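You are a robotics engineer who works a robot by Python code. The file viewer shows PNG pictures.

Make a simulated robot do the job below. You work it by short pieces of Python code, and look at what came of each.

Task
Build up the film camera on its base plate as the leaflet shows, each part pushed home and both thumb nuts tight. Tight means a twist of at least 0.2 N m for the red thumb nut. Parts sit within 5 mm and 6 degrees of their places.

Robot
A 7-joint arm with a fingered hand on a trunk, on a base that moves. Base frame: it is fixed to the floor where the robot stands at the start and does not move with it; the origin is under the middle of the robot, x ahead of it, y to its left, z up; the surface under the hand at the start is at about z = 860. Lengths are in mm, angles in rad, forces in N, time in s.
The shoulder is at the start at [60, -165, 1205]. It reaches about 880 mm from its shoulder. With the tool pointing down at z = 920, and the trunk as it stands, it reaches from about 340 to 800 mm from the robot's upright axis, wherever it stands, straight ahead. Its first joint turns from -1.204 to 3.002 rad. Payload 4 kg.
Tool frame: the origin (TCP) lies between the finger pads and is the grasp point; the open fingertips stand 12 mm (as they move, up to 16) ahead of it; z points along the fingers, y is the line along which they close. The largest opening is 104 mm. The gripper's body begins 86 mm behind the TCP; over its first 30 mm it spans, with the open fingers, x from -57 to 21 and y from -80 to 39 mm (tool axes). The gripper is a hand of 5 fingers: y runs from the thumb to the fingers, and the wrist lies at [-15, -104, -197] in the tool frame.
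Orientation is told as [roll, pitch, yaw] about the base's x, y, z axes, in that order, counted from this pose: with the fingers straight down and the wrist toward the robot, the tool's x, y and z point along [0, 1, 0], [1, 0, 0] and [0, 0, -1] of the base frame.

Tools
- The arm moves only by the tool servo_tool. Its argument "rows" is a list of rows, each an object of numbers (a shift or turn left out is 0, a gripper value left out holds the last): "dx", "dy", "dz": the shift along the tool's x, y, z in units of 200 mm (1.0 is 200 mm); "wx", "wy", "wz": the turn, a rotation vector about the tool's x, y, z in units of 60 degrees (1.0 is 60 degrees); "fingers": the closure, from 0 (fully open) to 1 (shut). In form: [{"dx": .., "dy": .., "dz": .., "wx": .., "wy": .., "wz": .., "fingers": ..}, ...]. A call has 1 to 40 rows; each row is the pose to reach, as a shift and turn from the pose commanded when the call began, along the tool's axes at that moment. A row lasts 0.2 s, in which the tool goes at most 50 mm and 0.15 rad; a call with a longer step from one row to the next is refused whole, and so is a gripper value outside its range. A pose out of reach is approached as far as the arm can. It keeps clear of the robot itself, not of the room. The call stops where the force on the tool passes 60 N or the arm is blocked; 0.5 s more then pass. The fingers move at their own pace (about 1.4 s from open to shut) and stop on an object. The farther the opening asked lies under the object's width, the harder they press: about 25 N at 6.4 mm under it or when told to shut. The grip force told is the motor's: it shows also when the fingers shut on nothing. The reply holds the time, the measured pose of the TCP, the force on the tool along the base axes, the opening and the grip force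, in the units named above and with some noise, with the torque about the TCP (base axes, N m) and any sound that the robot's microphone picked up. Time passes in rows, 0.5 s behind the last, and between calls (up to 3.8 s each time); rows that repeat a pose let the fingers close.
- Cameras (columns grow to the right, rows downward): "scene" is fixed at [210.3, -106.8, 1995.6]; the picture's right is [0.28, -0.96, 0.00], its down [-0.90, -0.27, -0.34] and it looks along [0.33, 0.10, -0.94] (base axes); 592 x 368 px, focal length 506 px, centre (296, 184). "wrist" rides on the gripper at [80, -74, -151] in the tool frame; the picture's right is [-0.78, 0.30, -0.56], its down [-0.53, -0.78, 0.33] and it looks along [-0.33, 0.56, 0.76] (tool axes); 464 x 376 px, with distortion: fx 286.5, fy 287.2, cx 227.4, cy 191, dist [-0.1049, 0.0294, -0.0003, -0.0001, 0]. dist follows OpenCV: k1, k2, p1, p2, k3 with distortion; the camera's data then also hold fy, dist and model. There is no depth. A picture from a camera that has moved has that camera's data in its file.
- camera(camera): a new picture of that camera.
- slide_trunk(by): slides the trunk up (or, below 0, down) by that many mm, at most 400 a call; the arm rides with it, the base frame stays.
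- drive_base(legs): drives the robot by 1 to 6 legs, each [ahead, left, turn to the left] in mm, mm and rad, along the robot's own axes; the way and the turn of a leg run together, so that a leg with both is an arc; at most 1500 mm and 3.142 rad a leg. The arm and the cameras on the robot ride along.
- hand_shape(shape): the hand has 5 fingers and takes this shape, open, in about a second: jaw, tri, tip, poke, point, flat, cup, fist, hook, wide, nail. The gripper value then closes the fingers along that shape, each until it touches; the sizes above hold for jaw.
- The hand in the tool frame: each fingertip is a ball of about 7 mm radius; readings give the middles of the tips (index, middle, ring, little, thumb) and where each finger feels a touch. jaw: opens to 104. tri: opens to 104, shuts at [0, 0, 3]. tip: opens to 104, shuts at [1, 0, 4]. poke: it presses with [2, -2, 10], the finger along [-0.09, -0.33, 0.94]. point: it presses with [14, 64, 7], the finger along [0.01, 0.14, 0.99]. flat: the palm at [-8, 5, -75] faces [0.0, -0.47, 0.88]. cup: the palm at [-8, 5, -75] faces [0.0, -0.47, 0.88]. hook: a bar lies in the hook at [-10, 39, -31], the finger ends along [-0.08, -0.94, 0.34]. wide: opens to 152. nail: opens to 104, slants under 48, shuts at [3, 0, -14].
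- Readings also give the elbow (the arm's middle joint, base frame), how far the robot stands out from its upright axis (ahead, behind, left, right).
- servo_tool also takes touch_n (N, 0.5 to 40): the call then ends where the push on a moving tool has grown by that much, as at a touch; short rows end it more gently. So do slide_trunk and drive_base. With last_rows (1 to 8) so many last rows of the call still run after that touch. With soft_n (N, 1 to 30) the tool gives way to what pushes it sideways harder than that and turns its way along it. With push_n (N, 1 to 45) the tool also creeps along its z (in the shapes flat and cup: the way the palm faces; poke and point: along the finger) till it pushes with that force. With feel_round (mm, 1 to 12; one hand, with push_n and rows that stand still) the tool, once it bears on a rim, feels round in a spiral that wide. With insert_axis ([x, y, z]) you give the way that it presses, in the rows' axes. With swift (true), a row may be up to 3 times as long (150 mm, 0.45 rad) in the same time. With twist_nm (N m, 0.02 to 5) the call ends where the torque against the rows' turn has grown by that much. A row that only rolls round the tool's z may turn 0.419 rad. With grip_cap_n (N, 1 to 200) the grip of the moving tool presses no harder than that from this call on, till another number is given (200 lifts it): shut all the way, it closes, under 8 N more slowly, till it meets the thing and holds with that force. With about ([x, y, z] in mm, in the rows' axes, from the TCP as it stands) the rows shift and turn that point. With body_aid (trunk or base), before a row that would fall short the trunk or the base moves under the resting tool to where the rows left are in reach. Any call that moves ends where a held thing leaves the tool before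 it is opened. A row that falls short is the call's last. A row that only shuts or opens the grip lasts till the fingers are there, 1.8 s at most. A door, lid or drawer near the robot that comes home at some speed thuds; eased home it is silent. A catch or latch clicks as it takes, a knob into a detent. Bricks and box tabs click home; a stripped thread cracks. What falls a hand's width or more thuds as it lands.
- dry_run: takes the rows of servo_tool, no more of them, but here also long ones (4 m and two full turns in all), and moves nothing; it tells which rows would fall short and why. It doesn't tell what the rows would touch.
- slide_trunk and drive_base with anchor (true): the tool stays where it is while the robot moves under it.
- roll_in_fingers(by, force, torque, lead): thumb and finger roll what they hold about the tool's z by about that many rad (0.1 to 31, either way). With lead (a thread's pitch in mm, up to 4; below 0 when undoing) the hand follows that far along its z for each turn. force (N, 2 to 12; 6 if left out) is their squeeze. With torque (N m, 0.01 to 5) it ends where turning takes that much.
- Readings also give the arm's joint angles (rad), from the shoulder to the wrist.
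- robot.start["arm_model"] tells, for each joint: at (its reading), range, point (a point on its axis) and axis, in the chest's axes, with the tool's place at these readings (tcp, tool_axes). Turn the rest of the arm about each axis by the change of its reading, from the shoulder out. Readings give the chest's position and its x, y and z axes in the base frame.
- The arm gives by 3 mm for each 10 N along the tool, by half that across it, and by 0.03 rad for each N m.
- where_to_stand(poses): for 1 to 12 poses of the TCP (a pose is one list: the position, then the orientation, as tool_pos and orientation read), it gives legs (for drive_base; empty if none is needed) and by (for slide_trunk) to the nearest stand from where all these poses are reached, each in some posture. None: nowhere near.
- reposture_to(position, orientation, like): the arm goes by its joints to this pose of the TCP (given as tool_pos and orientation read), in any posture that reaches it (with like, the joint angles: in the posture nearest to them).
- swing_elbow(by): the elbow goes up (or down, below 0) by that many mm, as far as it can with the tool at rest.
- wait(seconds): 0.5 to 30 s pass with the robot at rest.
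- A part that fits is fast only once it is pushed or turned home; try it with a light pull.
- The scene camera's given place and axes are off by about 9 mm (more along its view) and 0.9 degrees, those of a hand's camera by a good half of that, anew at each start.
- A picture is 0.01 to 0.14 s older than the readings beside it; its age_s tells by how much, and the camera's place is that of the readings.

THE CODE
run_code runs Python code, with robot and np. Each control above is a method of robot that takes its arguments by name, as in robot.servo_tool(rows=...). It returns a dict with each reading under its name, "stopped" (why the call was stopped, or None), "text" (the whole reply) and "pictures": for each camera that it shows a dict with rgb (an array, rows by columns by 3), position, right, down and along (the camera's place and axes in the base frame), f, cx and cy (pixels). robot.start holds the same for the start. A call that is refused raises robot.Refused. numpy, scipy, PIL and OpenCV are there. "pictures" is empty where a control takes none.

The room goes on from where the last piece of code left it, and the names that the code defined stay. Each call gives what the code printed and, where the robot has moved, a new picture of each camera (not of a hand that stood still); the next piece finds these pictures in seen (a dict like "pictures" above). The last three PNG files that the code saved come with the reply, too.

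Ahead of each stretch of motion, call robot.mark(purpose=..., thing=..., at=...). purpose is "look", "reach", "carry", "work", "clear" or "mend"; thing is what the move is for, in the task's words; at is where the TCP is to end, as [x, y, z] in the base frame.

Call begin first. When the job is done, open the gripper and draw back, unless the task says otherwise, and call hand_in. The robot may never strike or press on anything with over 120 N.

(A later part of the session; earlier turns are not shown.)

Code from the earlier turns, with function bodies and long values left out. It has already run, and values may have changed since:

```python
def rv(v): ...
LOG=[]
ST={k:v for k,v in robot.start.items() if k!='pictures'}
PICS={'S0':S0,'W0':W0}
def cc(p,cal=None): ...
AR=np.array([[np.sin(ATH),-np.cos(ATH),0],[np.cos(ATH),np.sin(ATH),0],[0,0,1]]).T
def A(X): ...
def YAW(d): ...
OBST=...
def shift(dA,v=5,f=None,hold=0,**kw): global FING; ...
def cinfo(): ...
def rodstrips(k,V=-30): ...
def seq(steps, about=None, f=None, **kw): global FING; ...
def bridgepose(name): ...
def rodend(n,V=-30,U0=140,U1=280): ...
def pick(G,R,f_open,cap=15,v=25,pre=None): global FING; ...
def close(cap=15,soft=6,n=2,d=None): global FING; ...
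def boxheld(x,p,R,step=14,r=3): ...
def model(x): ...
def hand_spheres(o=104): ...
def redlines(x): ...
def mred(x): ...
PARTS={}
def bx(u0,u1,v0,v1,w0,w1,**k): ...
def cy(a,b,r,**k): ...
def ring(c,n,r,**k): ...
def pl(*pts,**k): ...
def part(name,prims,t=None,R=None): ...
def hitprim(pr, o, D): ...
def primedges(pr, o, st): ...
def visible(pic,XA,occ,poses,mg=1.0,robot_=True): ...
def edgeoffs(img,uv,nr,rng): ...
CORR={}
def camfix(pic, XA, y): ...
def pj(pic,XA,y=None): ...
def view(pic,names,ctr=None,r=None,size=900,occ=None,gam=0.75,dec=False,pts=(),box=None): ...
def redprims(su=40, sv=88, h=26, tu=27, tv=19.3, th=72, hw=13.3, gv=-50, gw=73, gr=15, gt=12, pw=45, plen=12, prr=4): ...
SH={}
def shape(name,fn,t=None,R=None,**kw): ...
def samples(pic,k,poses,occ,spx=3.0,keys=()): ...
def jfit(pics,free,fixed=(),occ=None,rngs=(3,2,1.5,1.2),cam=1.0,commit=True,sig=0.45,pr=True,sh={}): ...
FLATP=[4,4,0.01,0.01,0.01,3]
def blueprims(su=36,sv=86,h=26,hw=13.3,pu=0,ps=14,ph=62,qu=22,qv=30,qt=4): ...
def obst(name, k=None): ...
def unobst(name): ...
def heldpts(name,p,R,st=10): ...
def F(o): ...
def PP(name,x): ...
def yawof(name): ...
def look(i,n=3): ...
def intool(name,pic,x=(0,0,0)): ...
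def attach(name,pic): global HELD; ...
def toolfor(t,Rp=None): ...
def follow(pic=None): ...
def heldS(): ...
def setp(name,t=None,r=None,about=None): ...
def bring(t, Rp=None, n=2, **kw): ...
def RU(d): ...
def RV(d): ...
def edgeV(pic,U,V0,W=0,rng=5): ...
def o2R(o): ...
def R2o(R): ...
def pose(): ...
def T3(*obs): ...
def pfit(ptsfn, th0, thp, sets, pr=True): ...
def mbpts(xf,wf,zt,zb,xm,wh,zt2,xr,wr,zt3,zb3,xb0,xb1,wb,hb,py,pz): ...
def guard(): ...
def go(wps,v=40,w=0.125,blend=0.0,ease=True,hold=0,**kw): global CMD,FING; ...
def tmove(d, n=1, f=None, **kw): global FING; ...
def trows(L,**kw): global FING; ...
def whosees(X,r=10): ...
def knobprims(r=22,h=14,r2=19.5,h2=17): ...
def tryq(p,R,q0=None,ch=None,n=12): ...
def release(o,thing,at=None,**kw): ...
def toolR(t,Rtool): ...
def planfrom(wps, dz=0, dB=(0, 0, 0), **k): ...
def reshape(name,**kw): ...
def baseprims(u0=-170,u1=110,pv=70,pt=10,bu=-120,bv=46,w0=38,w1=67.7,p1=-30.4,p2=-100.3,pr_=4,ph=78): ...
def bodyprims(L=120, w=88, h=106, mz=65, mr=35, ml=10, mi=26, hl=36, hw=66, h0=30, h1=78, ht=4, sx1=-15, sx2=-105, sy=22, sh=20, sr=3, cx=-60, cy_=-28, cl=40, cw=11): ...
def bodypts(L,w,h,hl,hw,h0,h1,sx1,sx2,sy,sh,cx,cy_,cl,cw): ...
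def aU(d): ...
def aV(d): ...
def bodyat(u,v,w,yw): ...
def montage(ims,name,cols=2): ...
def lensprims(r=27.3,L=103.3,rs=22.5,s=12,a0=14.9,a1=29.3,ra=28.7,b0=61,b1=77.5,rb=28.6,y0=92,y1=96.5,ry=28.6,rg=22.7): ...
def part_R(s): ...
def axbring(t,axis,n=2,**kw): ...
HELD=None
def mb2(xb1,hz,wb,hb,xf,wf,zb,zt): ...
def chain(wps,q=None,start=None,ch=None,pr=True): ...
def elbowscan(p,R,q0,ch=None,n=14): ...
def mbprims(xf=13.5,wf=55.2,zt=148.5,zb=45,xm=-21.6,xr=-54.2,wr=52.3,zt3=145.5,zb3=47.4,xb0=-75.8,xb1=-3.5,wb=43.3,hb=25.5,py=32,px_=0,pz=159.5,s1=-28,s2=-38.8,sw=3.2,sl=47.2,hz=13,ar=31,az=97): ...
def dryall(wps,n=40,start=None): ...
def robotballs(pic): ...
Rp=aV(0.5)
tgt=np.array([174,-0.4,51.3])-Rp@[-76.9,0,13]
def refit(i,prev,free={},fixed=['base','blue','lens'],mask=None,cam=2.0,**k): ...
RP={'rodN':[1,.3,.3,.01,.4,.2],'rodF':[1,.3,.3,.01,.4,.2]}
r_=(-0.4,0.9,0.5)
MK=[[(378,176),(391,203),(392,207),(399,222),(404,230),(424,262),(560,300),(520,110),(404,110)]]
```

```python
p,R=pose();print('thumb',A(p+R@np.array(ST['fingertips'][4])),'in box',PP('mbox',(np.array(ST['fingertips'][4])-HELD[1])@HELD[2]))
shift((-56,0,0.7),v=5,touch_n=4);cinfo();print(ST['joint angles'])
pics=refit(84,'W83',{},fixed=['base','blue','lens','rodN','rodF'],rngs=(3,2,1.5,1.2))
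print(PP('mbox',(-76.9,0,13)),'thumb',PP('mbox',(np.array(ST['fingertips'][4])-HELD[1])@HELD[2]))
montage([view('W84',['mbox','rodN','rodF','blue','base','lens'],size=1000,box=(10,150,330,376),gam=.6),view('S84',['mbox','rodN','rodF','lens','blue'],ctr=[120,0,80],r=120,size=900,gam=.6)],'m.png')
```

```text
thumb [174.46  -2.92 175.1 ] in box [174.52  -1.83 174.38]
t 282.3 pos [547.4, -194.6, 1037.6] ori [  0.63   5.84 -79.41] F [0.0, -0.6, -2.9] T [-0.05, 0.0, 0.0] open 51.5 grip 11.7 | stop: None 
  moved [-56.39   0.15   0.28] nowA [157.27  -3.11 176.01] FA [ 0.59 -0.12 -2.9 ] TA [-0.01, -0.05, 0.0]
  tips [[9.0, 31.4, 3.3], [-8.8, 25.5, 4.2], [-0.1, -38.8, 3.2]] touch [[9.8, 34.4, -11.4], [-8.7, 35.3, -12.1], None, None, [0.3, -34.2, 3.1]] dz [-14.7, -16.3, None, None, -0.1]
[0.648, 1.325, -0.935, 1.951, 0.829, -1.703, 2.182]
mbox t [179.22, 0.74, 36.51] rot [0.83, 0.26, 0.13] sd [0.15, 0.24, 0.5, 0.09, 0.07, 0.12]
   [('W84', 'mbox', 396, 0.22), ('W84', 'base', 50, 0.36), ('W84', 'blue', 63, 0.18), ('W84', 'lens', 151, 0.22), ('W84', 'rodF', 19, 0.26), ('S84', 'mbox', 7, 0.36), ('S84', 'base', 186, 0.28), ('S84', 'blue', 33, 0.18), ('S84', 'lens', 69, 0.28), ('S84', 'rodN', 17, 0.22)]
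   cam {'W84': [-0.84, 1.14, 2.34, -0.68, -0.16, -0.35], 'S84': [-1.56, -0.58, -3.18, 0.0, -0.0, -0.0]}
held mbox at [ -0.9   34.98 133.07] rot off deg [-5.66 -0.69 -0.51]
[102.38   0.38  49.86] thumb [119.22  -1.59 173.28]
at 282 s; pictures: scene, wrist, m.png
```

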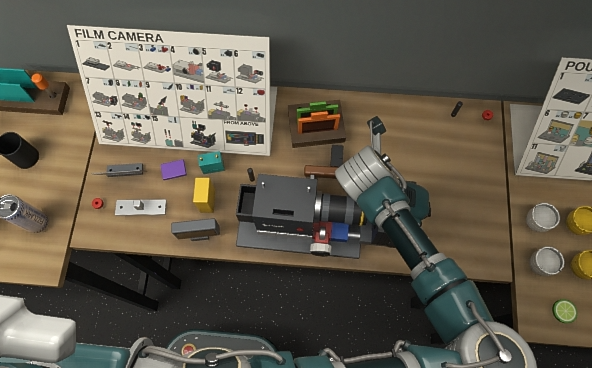

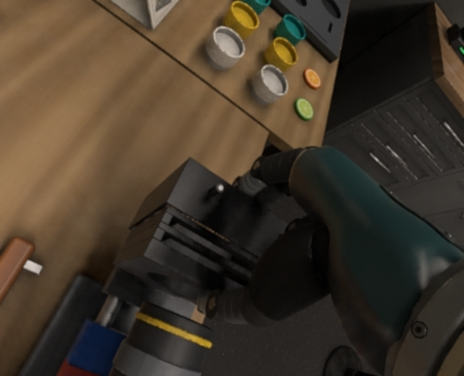

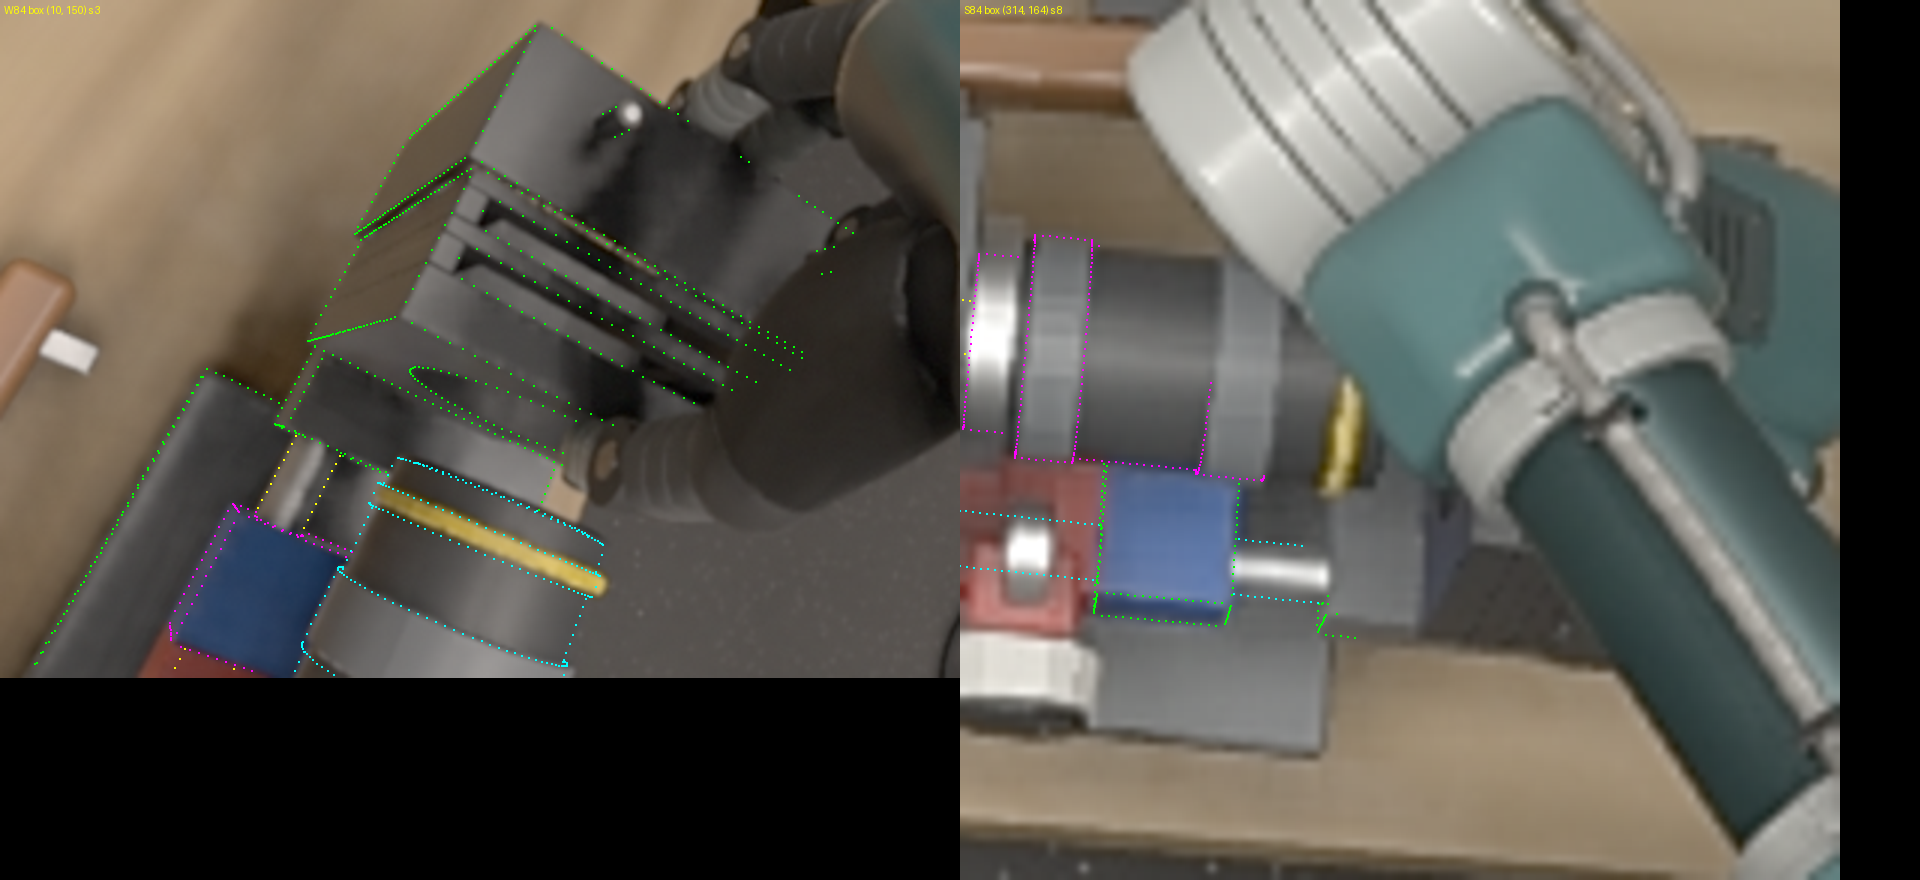

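```python
seq([((-5,0,0.6),(0,0,0)),((-10,0,1.0),(0,0,0)),((-15,0,1.2),(0,0,0)),((-20,0,1.2),(0,0,0)),((-23,0,1.2),(0,0,0)),((-26,0,1.2),(0,0,0)),((-28,0,1.2),(0,0,0)),((-30,0,1.2),(0,0,0)),((-32,0,1.2),(0,0,0))],touch_n=4.5);cinfo();print(ST.get('heard'))
pics=refit(85,'W84',{'blue':[2,.3,.3,.3,.3,.3]},fixed=['base','lens','rodN','rodF'],rngs=(3,2,1.5,1.2))
print(PP('mbox',(-76.9,0,13)),'thumb',PP('mbox',(np.array(ST['fingertips'][4])-HELD[1])@HELD[2]),SH['blue'][1])
montage([view('W85',['mbox','rodN','rodF','blue','base','lens'],size=1000,box=(10,150,330,376),gam=.6),view('S85',['mbox','rodN','rodF','lens','blue'],ctr=[100,0,80],r=120,size=900,gam=.6)],'m.png')
```

```text
t 284.6 pos [541.3, -164.4, 1039.0] ori [  0.74   5.73 -79.47] F [0.4, -3.2, -2.6] T [-0.09, -0.02, -0.02] open 50.4 grip 12.3 | stop: None 
  moved [-30.    -0.02   0.17] [-0.12 -0.   -0.  ] nowA [127.27  -3.13 176.18] FA [ 3.22 -0.23 -2.6 ] TA [0.0, -0.09, -0.02]
  tips [[8.3, 33.9, 3.3], [-8.8, 25.5, 4.2], [0.1, -38.2, 3.3]] touch [[9.9, 36.0, -12.3], [-9.2, 36.3, -13.8], None, None, [0.1, -33.5, 3.8]] dz [-15.6, -18.0, None, None, 0.5]
None
mbox t [152.95, 1.62, 39.94] rot [1.12, -0.74, -0.04] sd [0.22, 0.24, 0.57, 0.09, 0.1, 0.13]
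blue t [58.36, 0.13, 52.49] rot [0.08, -0.42, 0.17] sd [0.19, 0.14, 0.29, 0.27, 0.29, 0.23]
   [('W85', 'mbox', 360, 0.17), ('W85', 'blue', 40, 0.21), ('W85', 'base', 68, 0.36), ('W85', 'lens', 109, 0.17), ('W85', 'rodF', 17, 0.22), ('S85', 'blue', 28, 0.23), ('S85', 'base', 174, 0.28), ('S85', 'lens', 32, 0.2), ('S85', 'rodN', 9, 0.31)]
   cam {'W85': [-0.89, 1.13, -0.67, -0.84, -0.07, -0.11], 'S85': [-1.81, -0.39, -2.97, 0.0, 0.0, -0.0]}
held mbox at [ -0.12  38.45 132.38] rot off deg [-6.56 -0.44 -0.61]
[75.89  1.43 51.94] thumb [ 89.78  -1.08 176.09] {'su': 36, 'sv': 88, 'h': 25.444706013557212, 'hw': 13, 'pu': 0, 'ps': 14.538585338851835, 'ph': 62.06390426454693, 'qu': 22.988086732801012, 'qv': 32.703568469268134, 'qt': 4.455849852482807}
at 285 s; pictures: scene, wrist, m.png
```

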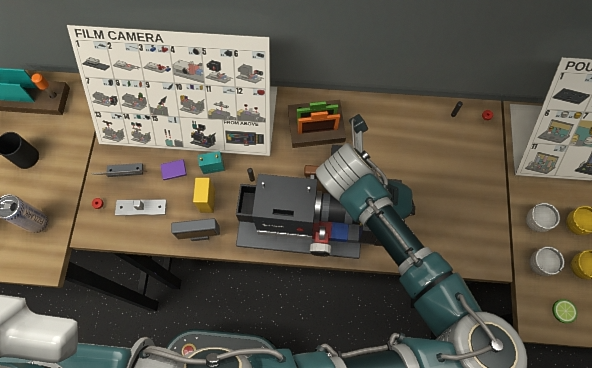

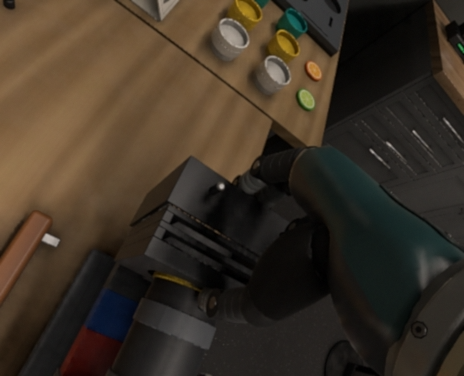

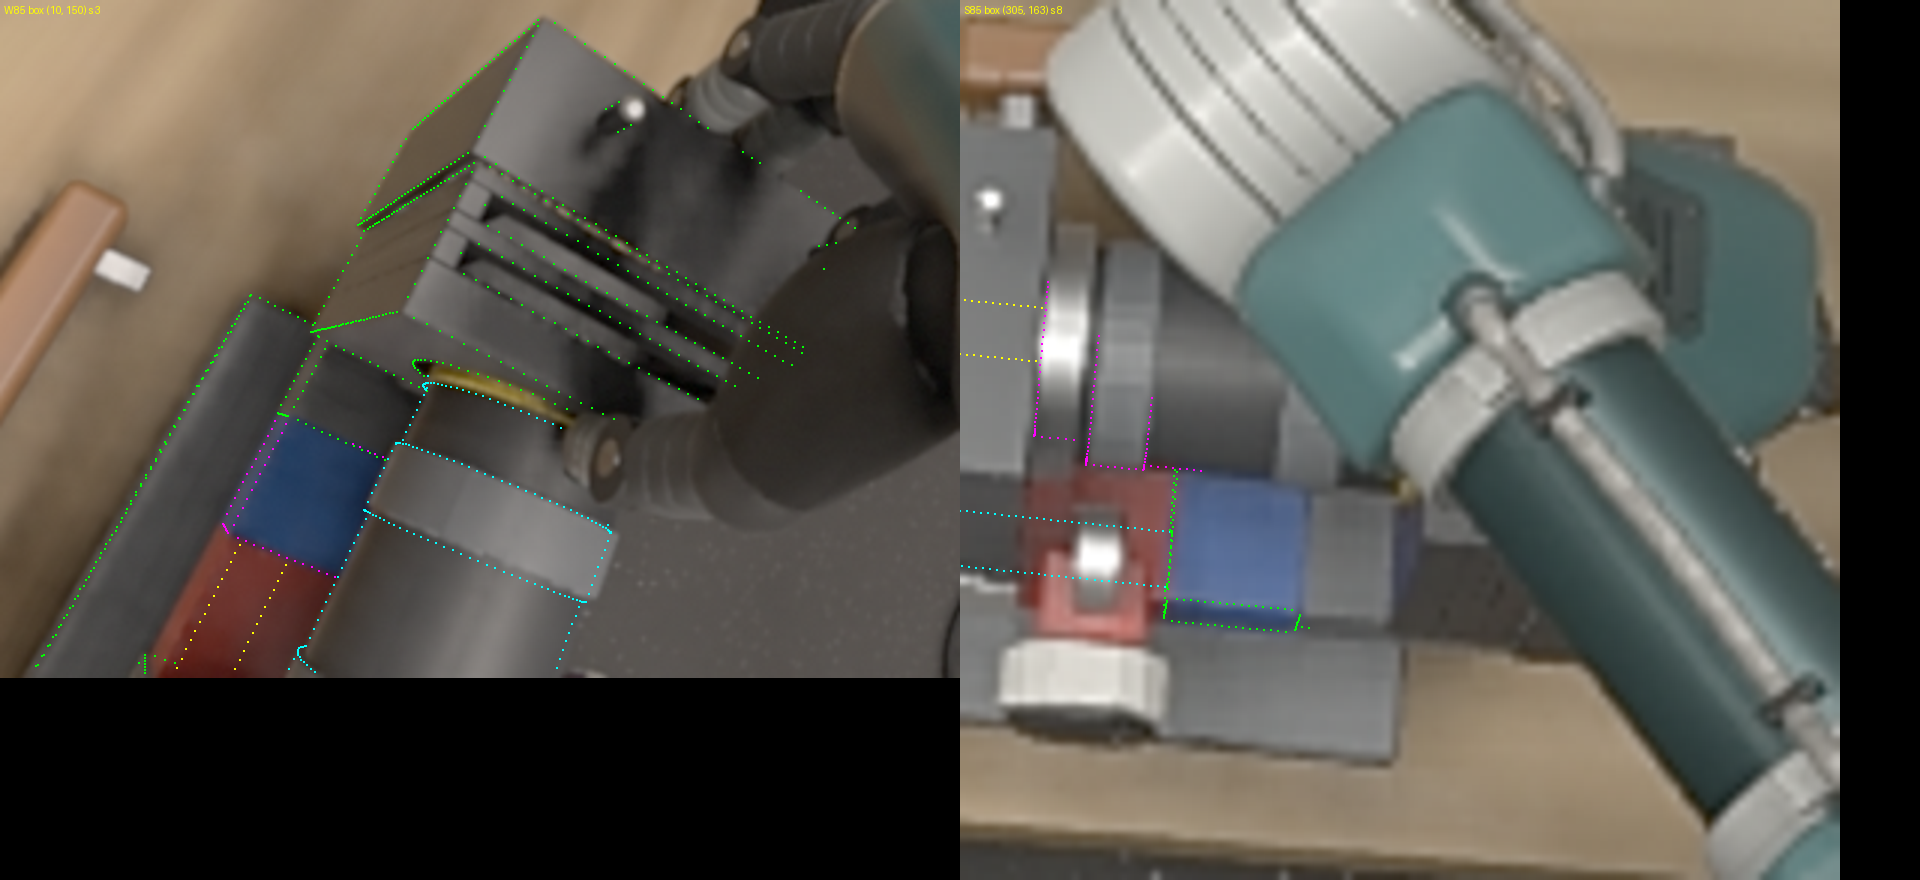

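```python
for i,s in enumerate(LOG):
    F_=np.array(s['force'])@AR
    if s.get('heard') or s.get('stopped') or np.linalg.norm(F_[:2])>5:
        print(i,s['t'],np.round(A(np.array(s['tool_pos'])),1),np.round(F_,1),s.get('heard'),str(s.get('stopped'))[:90])
```

```text
16 36.4 [170.8 -34.8  70.9] [-0.1 -1.1 -0.3] None stopped in row 9: the held thing left the tool; the commanded pose is now the measured one
22 57.6 [120.9 -29.3  53. ] [-0.2  0.  -0.4] None stopped in row 4: the force on the tool changed by as much as was asked; the commanded pos
24 61.9 [144.2 -32.7  10.1] [-0.7  0.   0.3] None stopped in row 10: the force on the tool changed by as much as was asked; the commanded po
31 71.7 [122.7 -31.4  57. ] [ 1.6  0.8 -1.1] None stopped in row 7: the force on the tool changed by as much as was asked; the commanded pos
34 78.7 [ 42.1 -30.8  55.9] [ 2.  -1.   2.8] None stopped in row 22: the force on the tool changed by as much as was asked; the commanded po
36 82.4 [ 35.6 -30.8  54.8] [12.6  0.2  0.1] None None
38 87.3 [ 19.  -27.3  49.9] [ 16.3   4.3 -14.2] None None
44 102.9 [-255.3  -49.8   67.8] [0.9 0.  0.6] None stopped in row 7: the force on the tool changed by as much as was asked; the commanded pos
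55 129.7 [70.6 28.1 59.3] [ 2.6 -0.5 -0.4] None stopped in row 20: the force on the tool changed by as much as was asked; the commanded po
64 156.9 [382.5  67.8 115.6] [-1.5  1.9  7.3] None stopped in row 24: the force on the tool passed its limit at 64 N (the readings are from a
71 176.4 [56.  -2.4 59.4] [ 5.8 -1.  -3.6] None stopped in row 13: the force on the tool changed by as much as was asked; the commanded po
79 195.8 [ 18.8 -82.9  85.5] [ 2.2 -3.5  0.2] snap stopped in row 8: the force on the tool changed by as much as was asked; the commanded pos
86 216.5 [-60.8   1.  175.3] [ -1.8  -0.2 -10.1] None stopped in row 9: the force on the tool changed by as much as was asked; the commanded pos
87 218.4 [-61.6   1.3 174.9] [-0.4 -0.8 -4.5] snap stopped in row 7: the force on the tool changed by as much as was asked; the commanded pos
94 238.1 [ 92.6  -5.5 135.1] [ 4.8 -1.7 -1.9] snap stopped in row 9: the force on the tool changed by as much as was asked; the commanded pos
at 285 s; pictures: none, as the robot has not moved
```

```python
robot.mark(purpose='work',thing='matte box',at=(pose()[0]+AR@[-4,0,0]).round().tolist())
shift((-9,0,0),v=1.5,touch_n=8);cinfo();print(ST.get('heard'))
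pics=refit(86,'W85',{'blue':[2,.3,.3,.3,.3,.3]},fixed=['base','lens','rodN','rodF'],rngs=(4,2,1.5,1.2))
print(PP('mbox',(-76.9,0,13)),'thumb',PP('mbox',(np.array(ST['fingertips'][4])-HELD[1])@HELD[2]))
montage([view('W86',['mbox','rodN','rodF','blue','base','lens'],size=1000,box=(10,150,330,376),gam=.6),view('S86',['base','body','blue'],ctr=[0,0,80],r=220,size=900,gam=.6)],'m.png')
```

```text
t 286.7 pos [541.8, -163.3, 1040.5] ori [  0.52   6.02 -79.81] F [1.1, -5.9, -3.2] T [0.0, 0.03, -0.03] open 50.5 grip 12.1 | stop: stopped in row 7: the force on the tool changed by as much as was asked; the commanded pose now lies on the row's line, as far along as the tool got {'stopped in row 7': "the force on the tool changed by as much as was asked; the commanded pose now lies on the row's line, as far along as the tool got"}
  moved [-2.86  0.54  2.4 ] nowA [124.42  -2.6  178.58] FA [ 6.   -0.06 -3.2 ] TA [-0.03, 0.01, -0.03]
  tips [[8.7, 34.1, 3.9], [-8.8, 25.6, 2.6], [-1.2, -36.8, 2.8]] touch [[10.6, 36.7, -13.8], [-8.7, 37.0, -13.6], [-30.3, 20.6, -28.9], None, [-0.2, -32.3, 2.4]] dz [-17.7, -16.2, 36.8, None, -0.4]
None
mbox t [152.57, 1.47, 43.59] rot [1.08, -1.67, -0.27] sd [0.22, 0.22, 0.56, 0.08, 0.11, 0.11]
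blue t [57.84, 0.16, 52.46] rot [0.27, -0.46, 0.16] sd [0.19, 0.14, 0.29, 0.27, 0.28, 0.22]
   [('W86', 'mbox', 361, 0.19), ('W86', 'blue', 37, 0.19), ('W86', 'base', 83, 0.28), ('W86', 'lens', 125, 0.16), ('W86', 'rodF', 14, 0.11), ('S86', 'mbox', 1, 0.8), ('S86', 'blue', 28, 0.17), ('S86', 'base', 177, 0.27), ('S86', 'lens', 33, 0.23), ('S86', 'rodN', 8, 0.36)]
   cam {'W86': [0.24, 1.04, -0.42, -0.92, 0.21, 0.11], 'S86': [-1.62, -0.6, -2.59, 0.0, -0.0, -0.0]}
held mbox at [ -0.5   41.31 130.77] rot off deg [-7.46 -0.45 -0.85]
[75.32  1.61 54.34] thumb [ 87.74  -1.5  178.74]
at 287 s; pictures: scene, wrist, m.png
```

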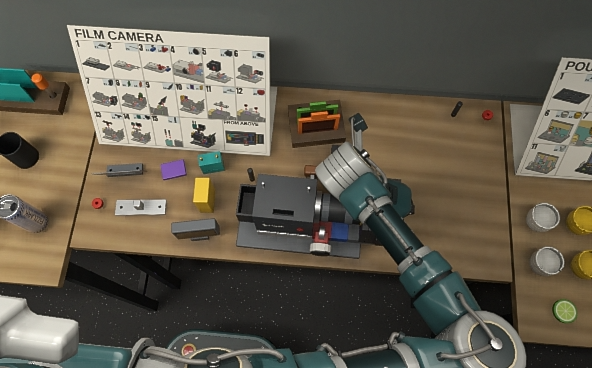

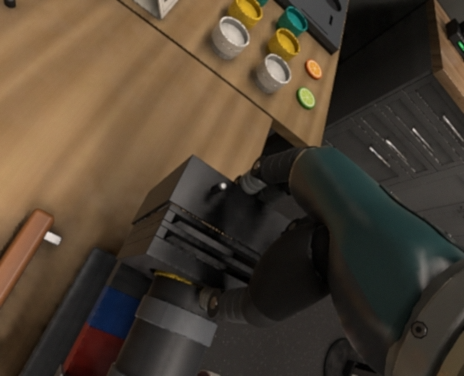

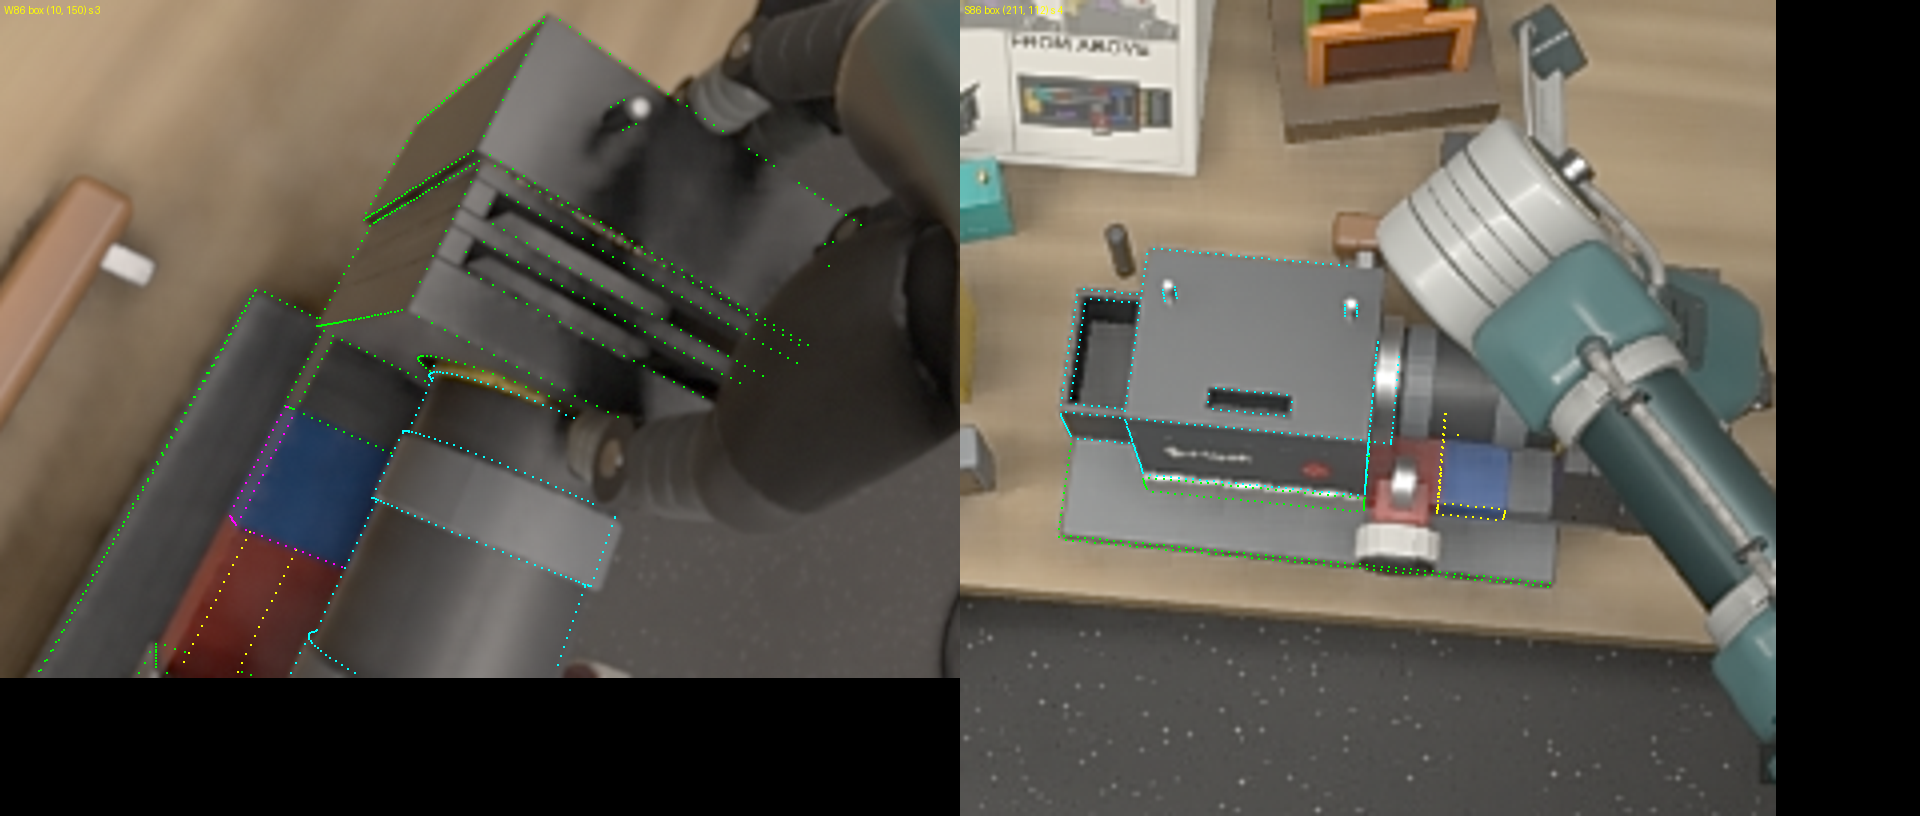

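```python
print(whosees([-15,236,100],30))
for k in ['rack','orange','orangetab','green','greentab']: print(k,OBST[k])
ims=[]
for n in [w[0] for w in whosees([-15,236,100],30)][:6]:
    ims.append(view(n,[],ctr=[-15,236,75],r=100,size=640,gam=.7))
montage(ims,'m.png',3)
```

```text
[('W9', 101), ('W8', 102), ('W10', 102), ('W7', 104), ('W12', 117), ('W11', 118), ('W36', 145), ('W35', 170), ('W6', 191), ('W41', 313), ('W42', 314), ('W39', 348), ('W40', 350), ('W37', 361), ('W38', 363), ('W67', 383), ('W63', 404), ('W64', 404), ('W30', 409), ('W31', 409), ('W26', 411), ('W29', 411), ('W28', 412), ('W27', 414), ('W62', 414), ('W25', 417), ('W2', 419), ('W45', 420), ('W14', 428), ('W44', 428), ('W43', 442), ('W1', 460), ('W58', 488), ('W34', 495), ('W57', 508), ('W0', 543), ('W77', 574), ('W78', 574), ('W79', 582), ('W76', 590)]
rack [-17.72 252.7   12.38 130.   106.     0.    22.  ]
orange [-12.4  224.19  12.38  92.     6.     0.   112.  ]
orangetab [-12.4  224.19  12.38  36.     6.     0.   131.5 ]
green [-17.66 248.15  12.38  92.     6.     0.   112.  ]
greentab [-17.66 248.15  12.38  36.     6.     0.   131.5 ]
at 287 s; pictures: m.png
```

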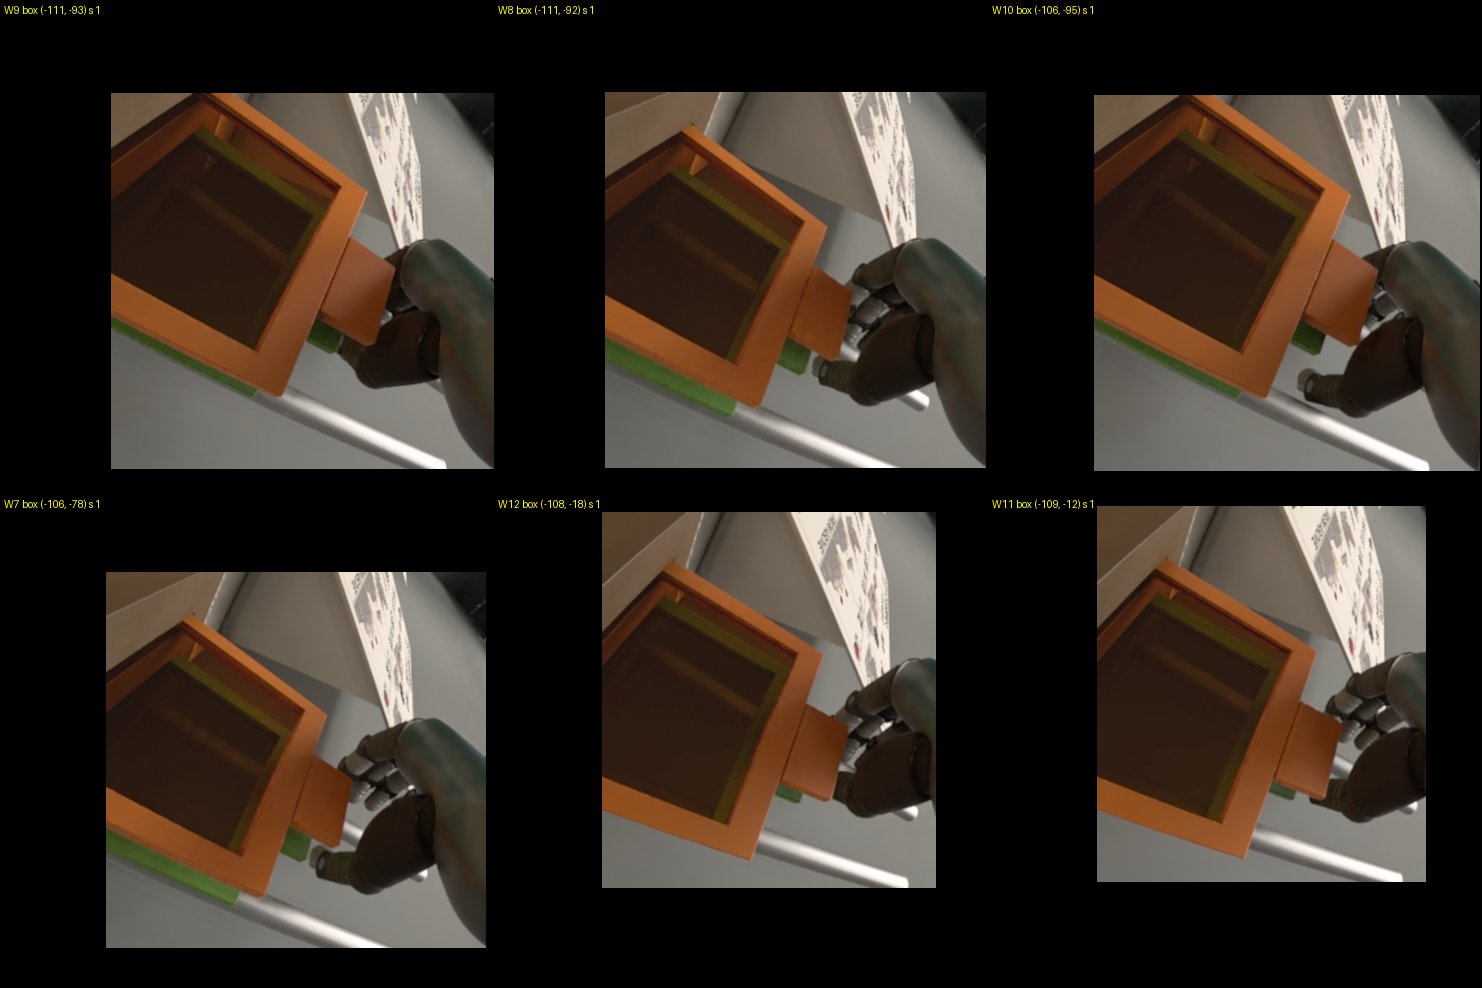

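```python
def filprims(w=46,h=106,th=3,tw=18,tz=126,tt=3,iw=37,i1=95,i0=12):
    # origin: middle of the bottom edge; x along the width, y through the thickness
    P=[bx(-w,w,-th,th,0,h),bx(-tw,tw,-tt,tt,h,tz)]
    P+=[pl([-iw,y,i0],[iw,y,i0],[iw,y,i1],[-iw,y,i1],[-iw,y,i0]) for y in(-th,th)]
    return P
def rackprims(su=65,sv=53,h=22): return [bx(-su,su,-sv,sv,0,h)]
shape('orange',filprims,[-12.4,224.7,4],12.4);shape('green',filprims,[-17.7,248.6,4],12.4);shape('rack',rackprims,[-17.7,252.7,0],12.4)
ims=[view(n,['orange','green','rack'],ctr=[-15,236,70],r=95,size=640,gam=.7) for n in ['W67','W63','W64','W41','W77','S86']]
montage(ims,'m.png',3)
```

```text
at 287 s; pictures: m.png
```

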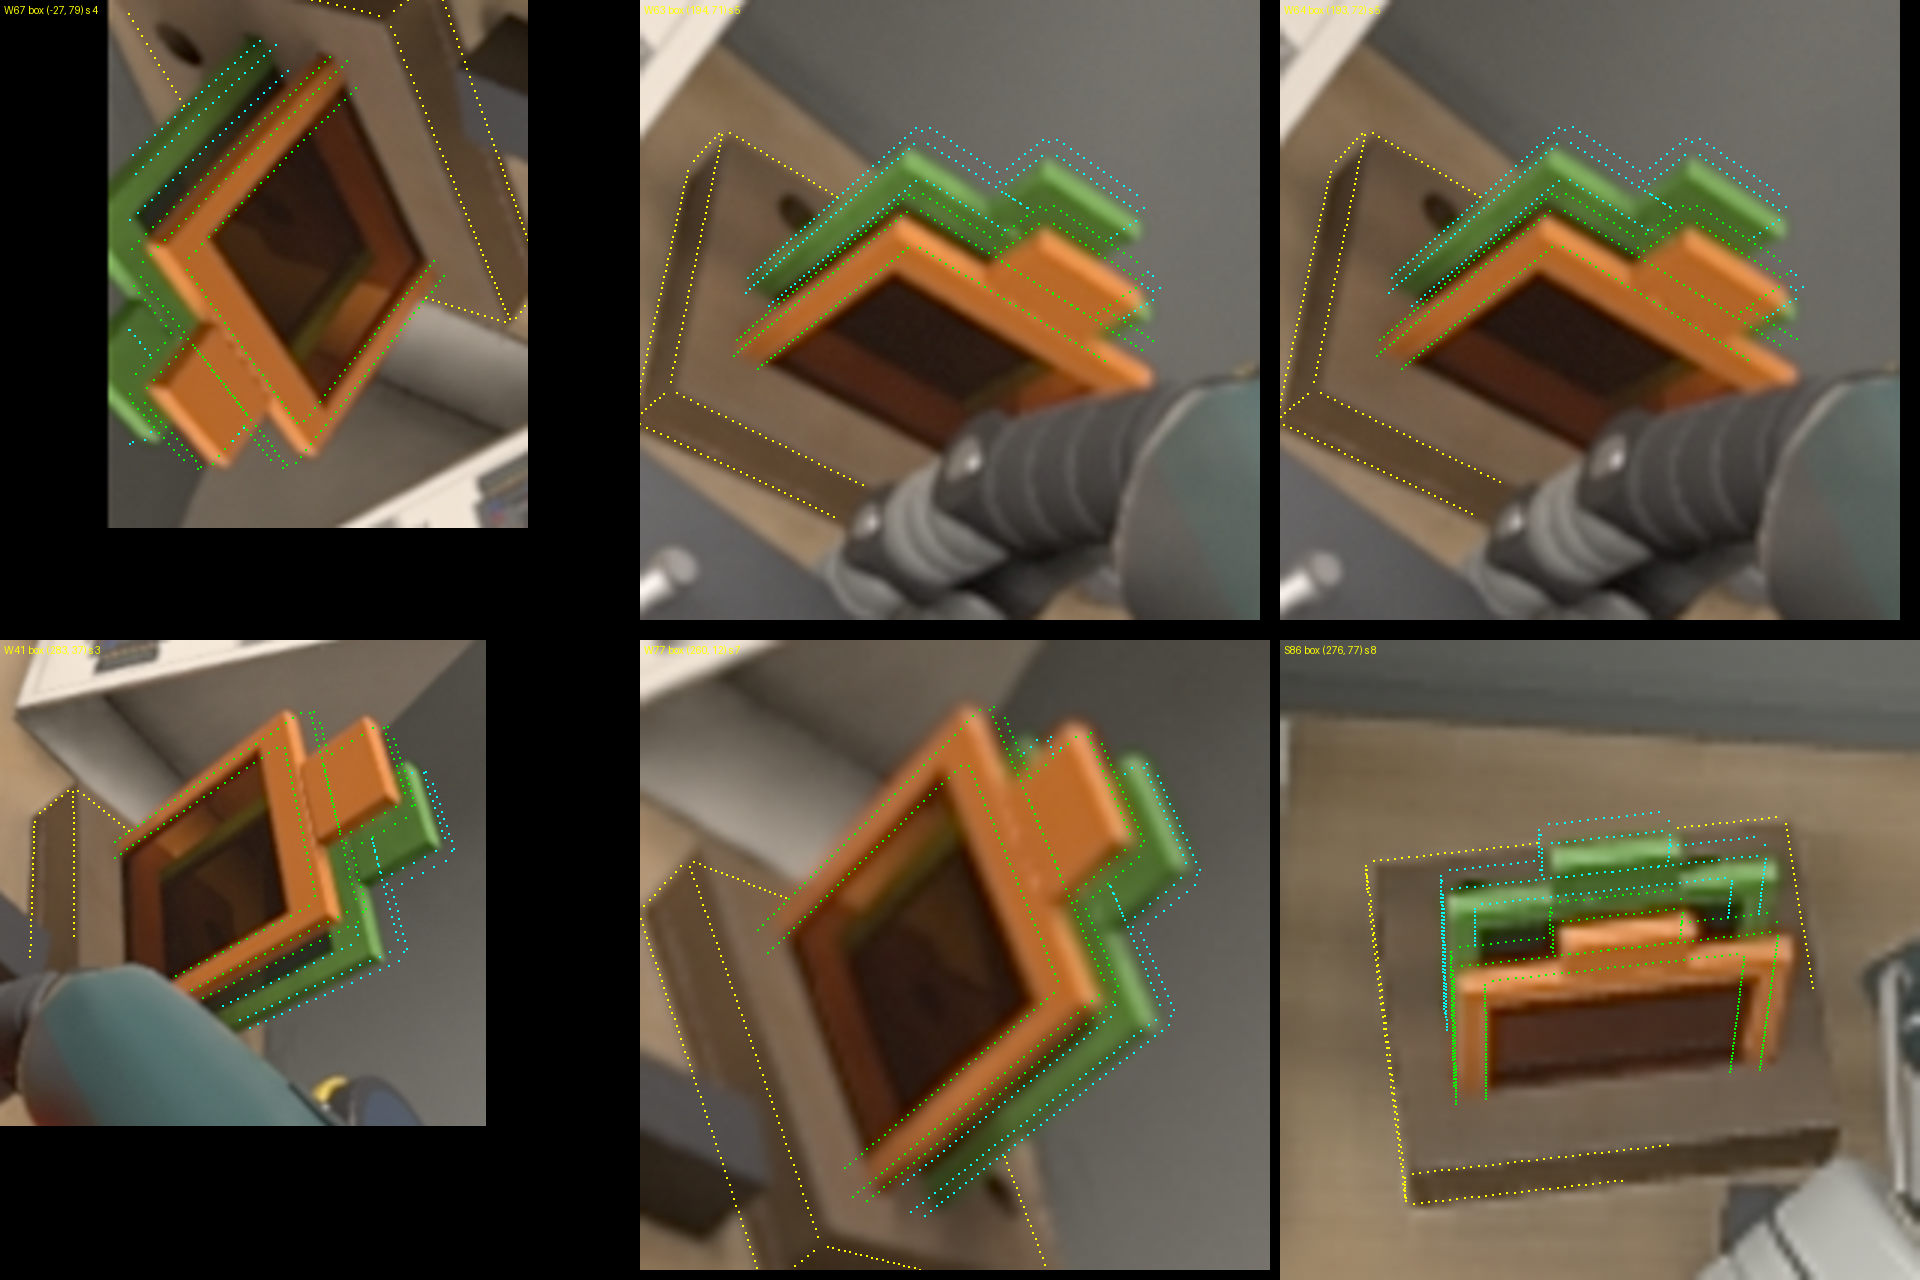

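```python
for k in('orange','green'):
    reshape(k,h=101,tz=124,i1=90);PARTS[k]['R']=YAW(12.4)@aU(2.0);PARTS[k]['t']=PARTS[k]['t']+[2,0,0]
reshape('rack',h=26)
fp=['W67','W68','W63','W64','W41','W42','W39','W77','W76','S86','S76']
shp={'w':2,'h':3,'th':.5,'tw':2,'tz':3,'tt':.7,'iw':2,'i1':3}
jfit(fp,{'orange':[4,4,.01,3,.3,2],'green':[4,4,.01,3,.3,2],'rack':FLATP},sh={'orange':shp,'green':shp,'rack':{'su':2,'sv':2,'h':4}},rngs=(4,3,2,1.5,1.2))
ims=[view(n,['orange','green','rack'],ctr=[-15,236,70],r=95,size=640,gam=.7) for n in ['W67','W63','W39','W41','W77','S86']]
montage(ims,'m.png',3)
```

```text
orange t [-11.37, 226.22, 4.0] rot [4.33, 0.46, 12.3] sd [0.34, 0.42, 0.01, 0.1, 0.08, 0.09]
green t [-16.73, 250.84, 4.0] rot [4.49, 0.46, 11.99] sd [0.38, 0.5, 0.01, 0.17, 0.11, 0.18]
rack t [-16.16, 249.08, -0.0] rot [0.0, 0.0, 12.25] sd [0.32, 0.42, 0.01, 0.01, 0.01, 0.08]
  shape orange {'w': (46.9, 0.1), 'h': (100.8, 0.1), 'th': (3.0, 0.0), 'tw': (17.8, 0.1), 'tz': (124.5, 0.2), 'tt': (2.9, 0.1), 'iw': (38.4, 0.1), 'i1': (88.8, 0.1)}
  shape green {'w': (46.3, 0.1), 'h': (100.8, 0.2), 'th': (2.9, 0.1), 'tw': (17.4, 0.1), 'tz': (124.5, 0.2), 'tt': (3.0, 0.1), 'iw': (38.4, 0.1), 'i1': (89.0, 0.2)}
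  shape rack {'su': (64.7, 0.1), 'sv': (51.9, 0.1), 'h': (26.3, 0.1)}
   [('W67', 'orange', 164, 0.12), ('W67', 'green', 56, 0.2), ('W67', 'rack', 109, 0.1), ('W68', 'orange', 132, 0.11), ('W68', 'green', 23, 0.09), ('W68', 'rack', 96, 0.1), ('W63', 'orange', 106, 0.18), ('W63', 'green', 94, 0.16), ('W63', 'rack', 81, 0.09), ('W64', 'orange', 103, 0.18), ('W64', 'green', 93, 0.17), ('W64', 'rack', 79, 0.07), ('W41', 'orange', 175, 0.13), ('W41', 'green', 92, 0.16), ('W41', 'rack', 50, 0.13), ('W42', 'orange', 179, 0.14), ('W42', 'green', 95, 0.22), ('W42', 'rack', 53, 0.13), ('W39', 'orange', 186, 0.16), ('W39', 'green', 84, 0.36), ('W39', 'rack', 108, 0.11), ('W77', 'orange', 109, 0.17), ('W77', 'green', 63, 0.22), ('W77', 'rack', 81, 0.12), ('W76', 'orange', 105, 0.17), ('W76', 'green', 62, 0.2), ('W76', 'rack', 81, 0.09), ('S86', 'orange', 100, 0.14), ('S86', 'green', 85, 0.21), ('S86', 'rack', 73, 0.21), ('S76', 'orange', 100, 0.15), ('S76', 'green', 85, 0.19), ('S76', 'rack', 96, 0.18)]
   cam {'W67': [-0.2, -0.41, -0.97, 0.05, -0.1, -0.0], 'W68': [-0.14, -0.82, -0.05, -0.13, 0.04, 0.02], 'W63': [0.01, -0.18, -0.14, -0.01, -0.09, 0.14], 'W64': [-0.26, -0.63, -0.23, -0.11, -0.0, 0.13], 'W41': [-0.01, 0.87, -0.48, -0.05, 0.09, -0.08], 'W42': [-0.21, 0.31, -0.56, -0.03, 0.05, -0.01], 'W39': [-0.26, -0.39, -0.16, -0.05, 0.0, 0.04], 'W77': [0.1, 0.33, -0.36, -0.02, 0.0, -0.04], 'W76': [0.14, 0.24, -0.24, 0.05, -0.03, -0.06], 'S86': [-1.48, -0.58, -0.58, 0.0, -0.0, -0.0], 'S76': [-1.45, -0.53, -0.53, 0.0, -0.0, -0.0]}
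at 287 s; pictures: m.png
```

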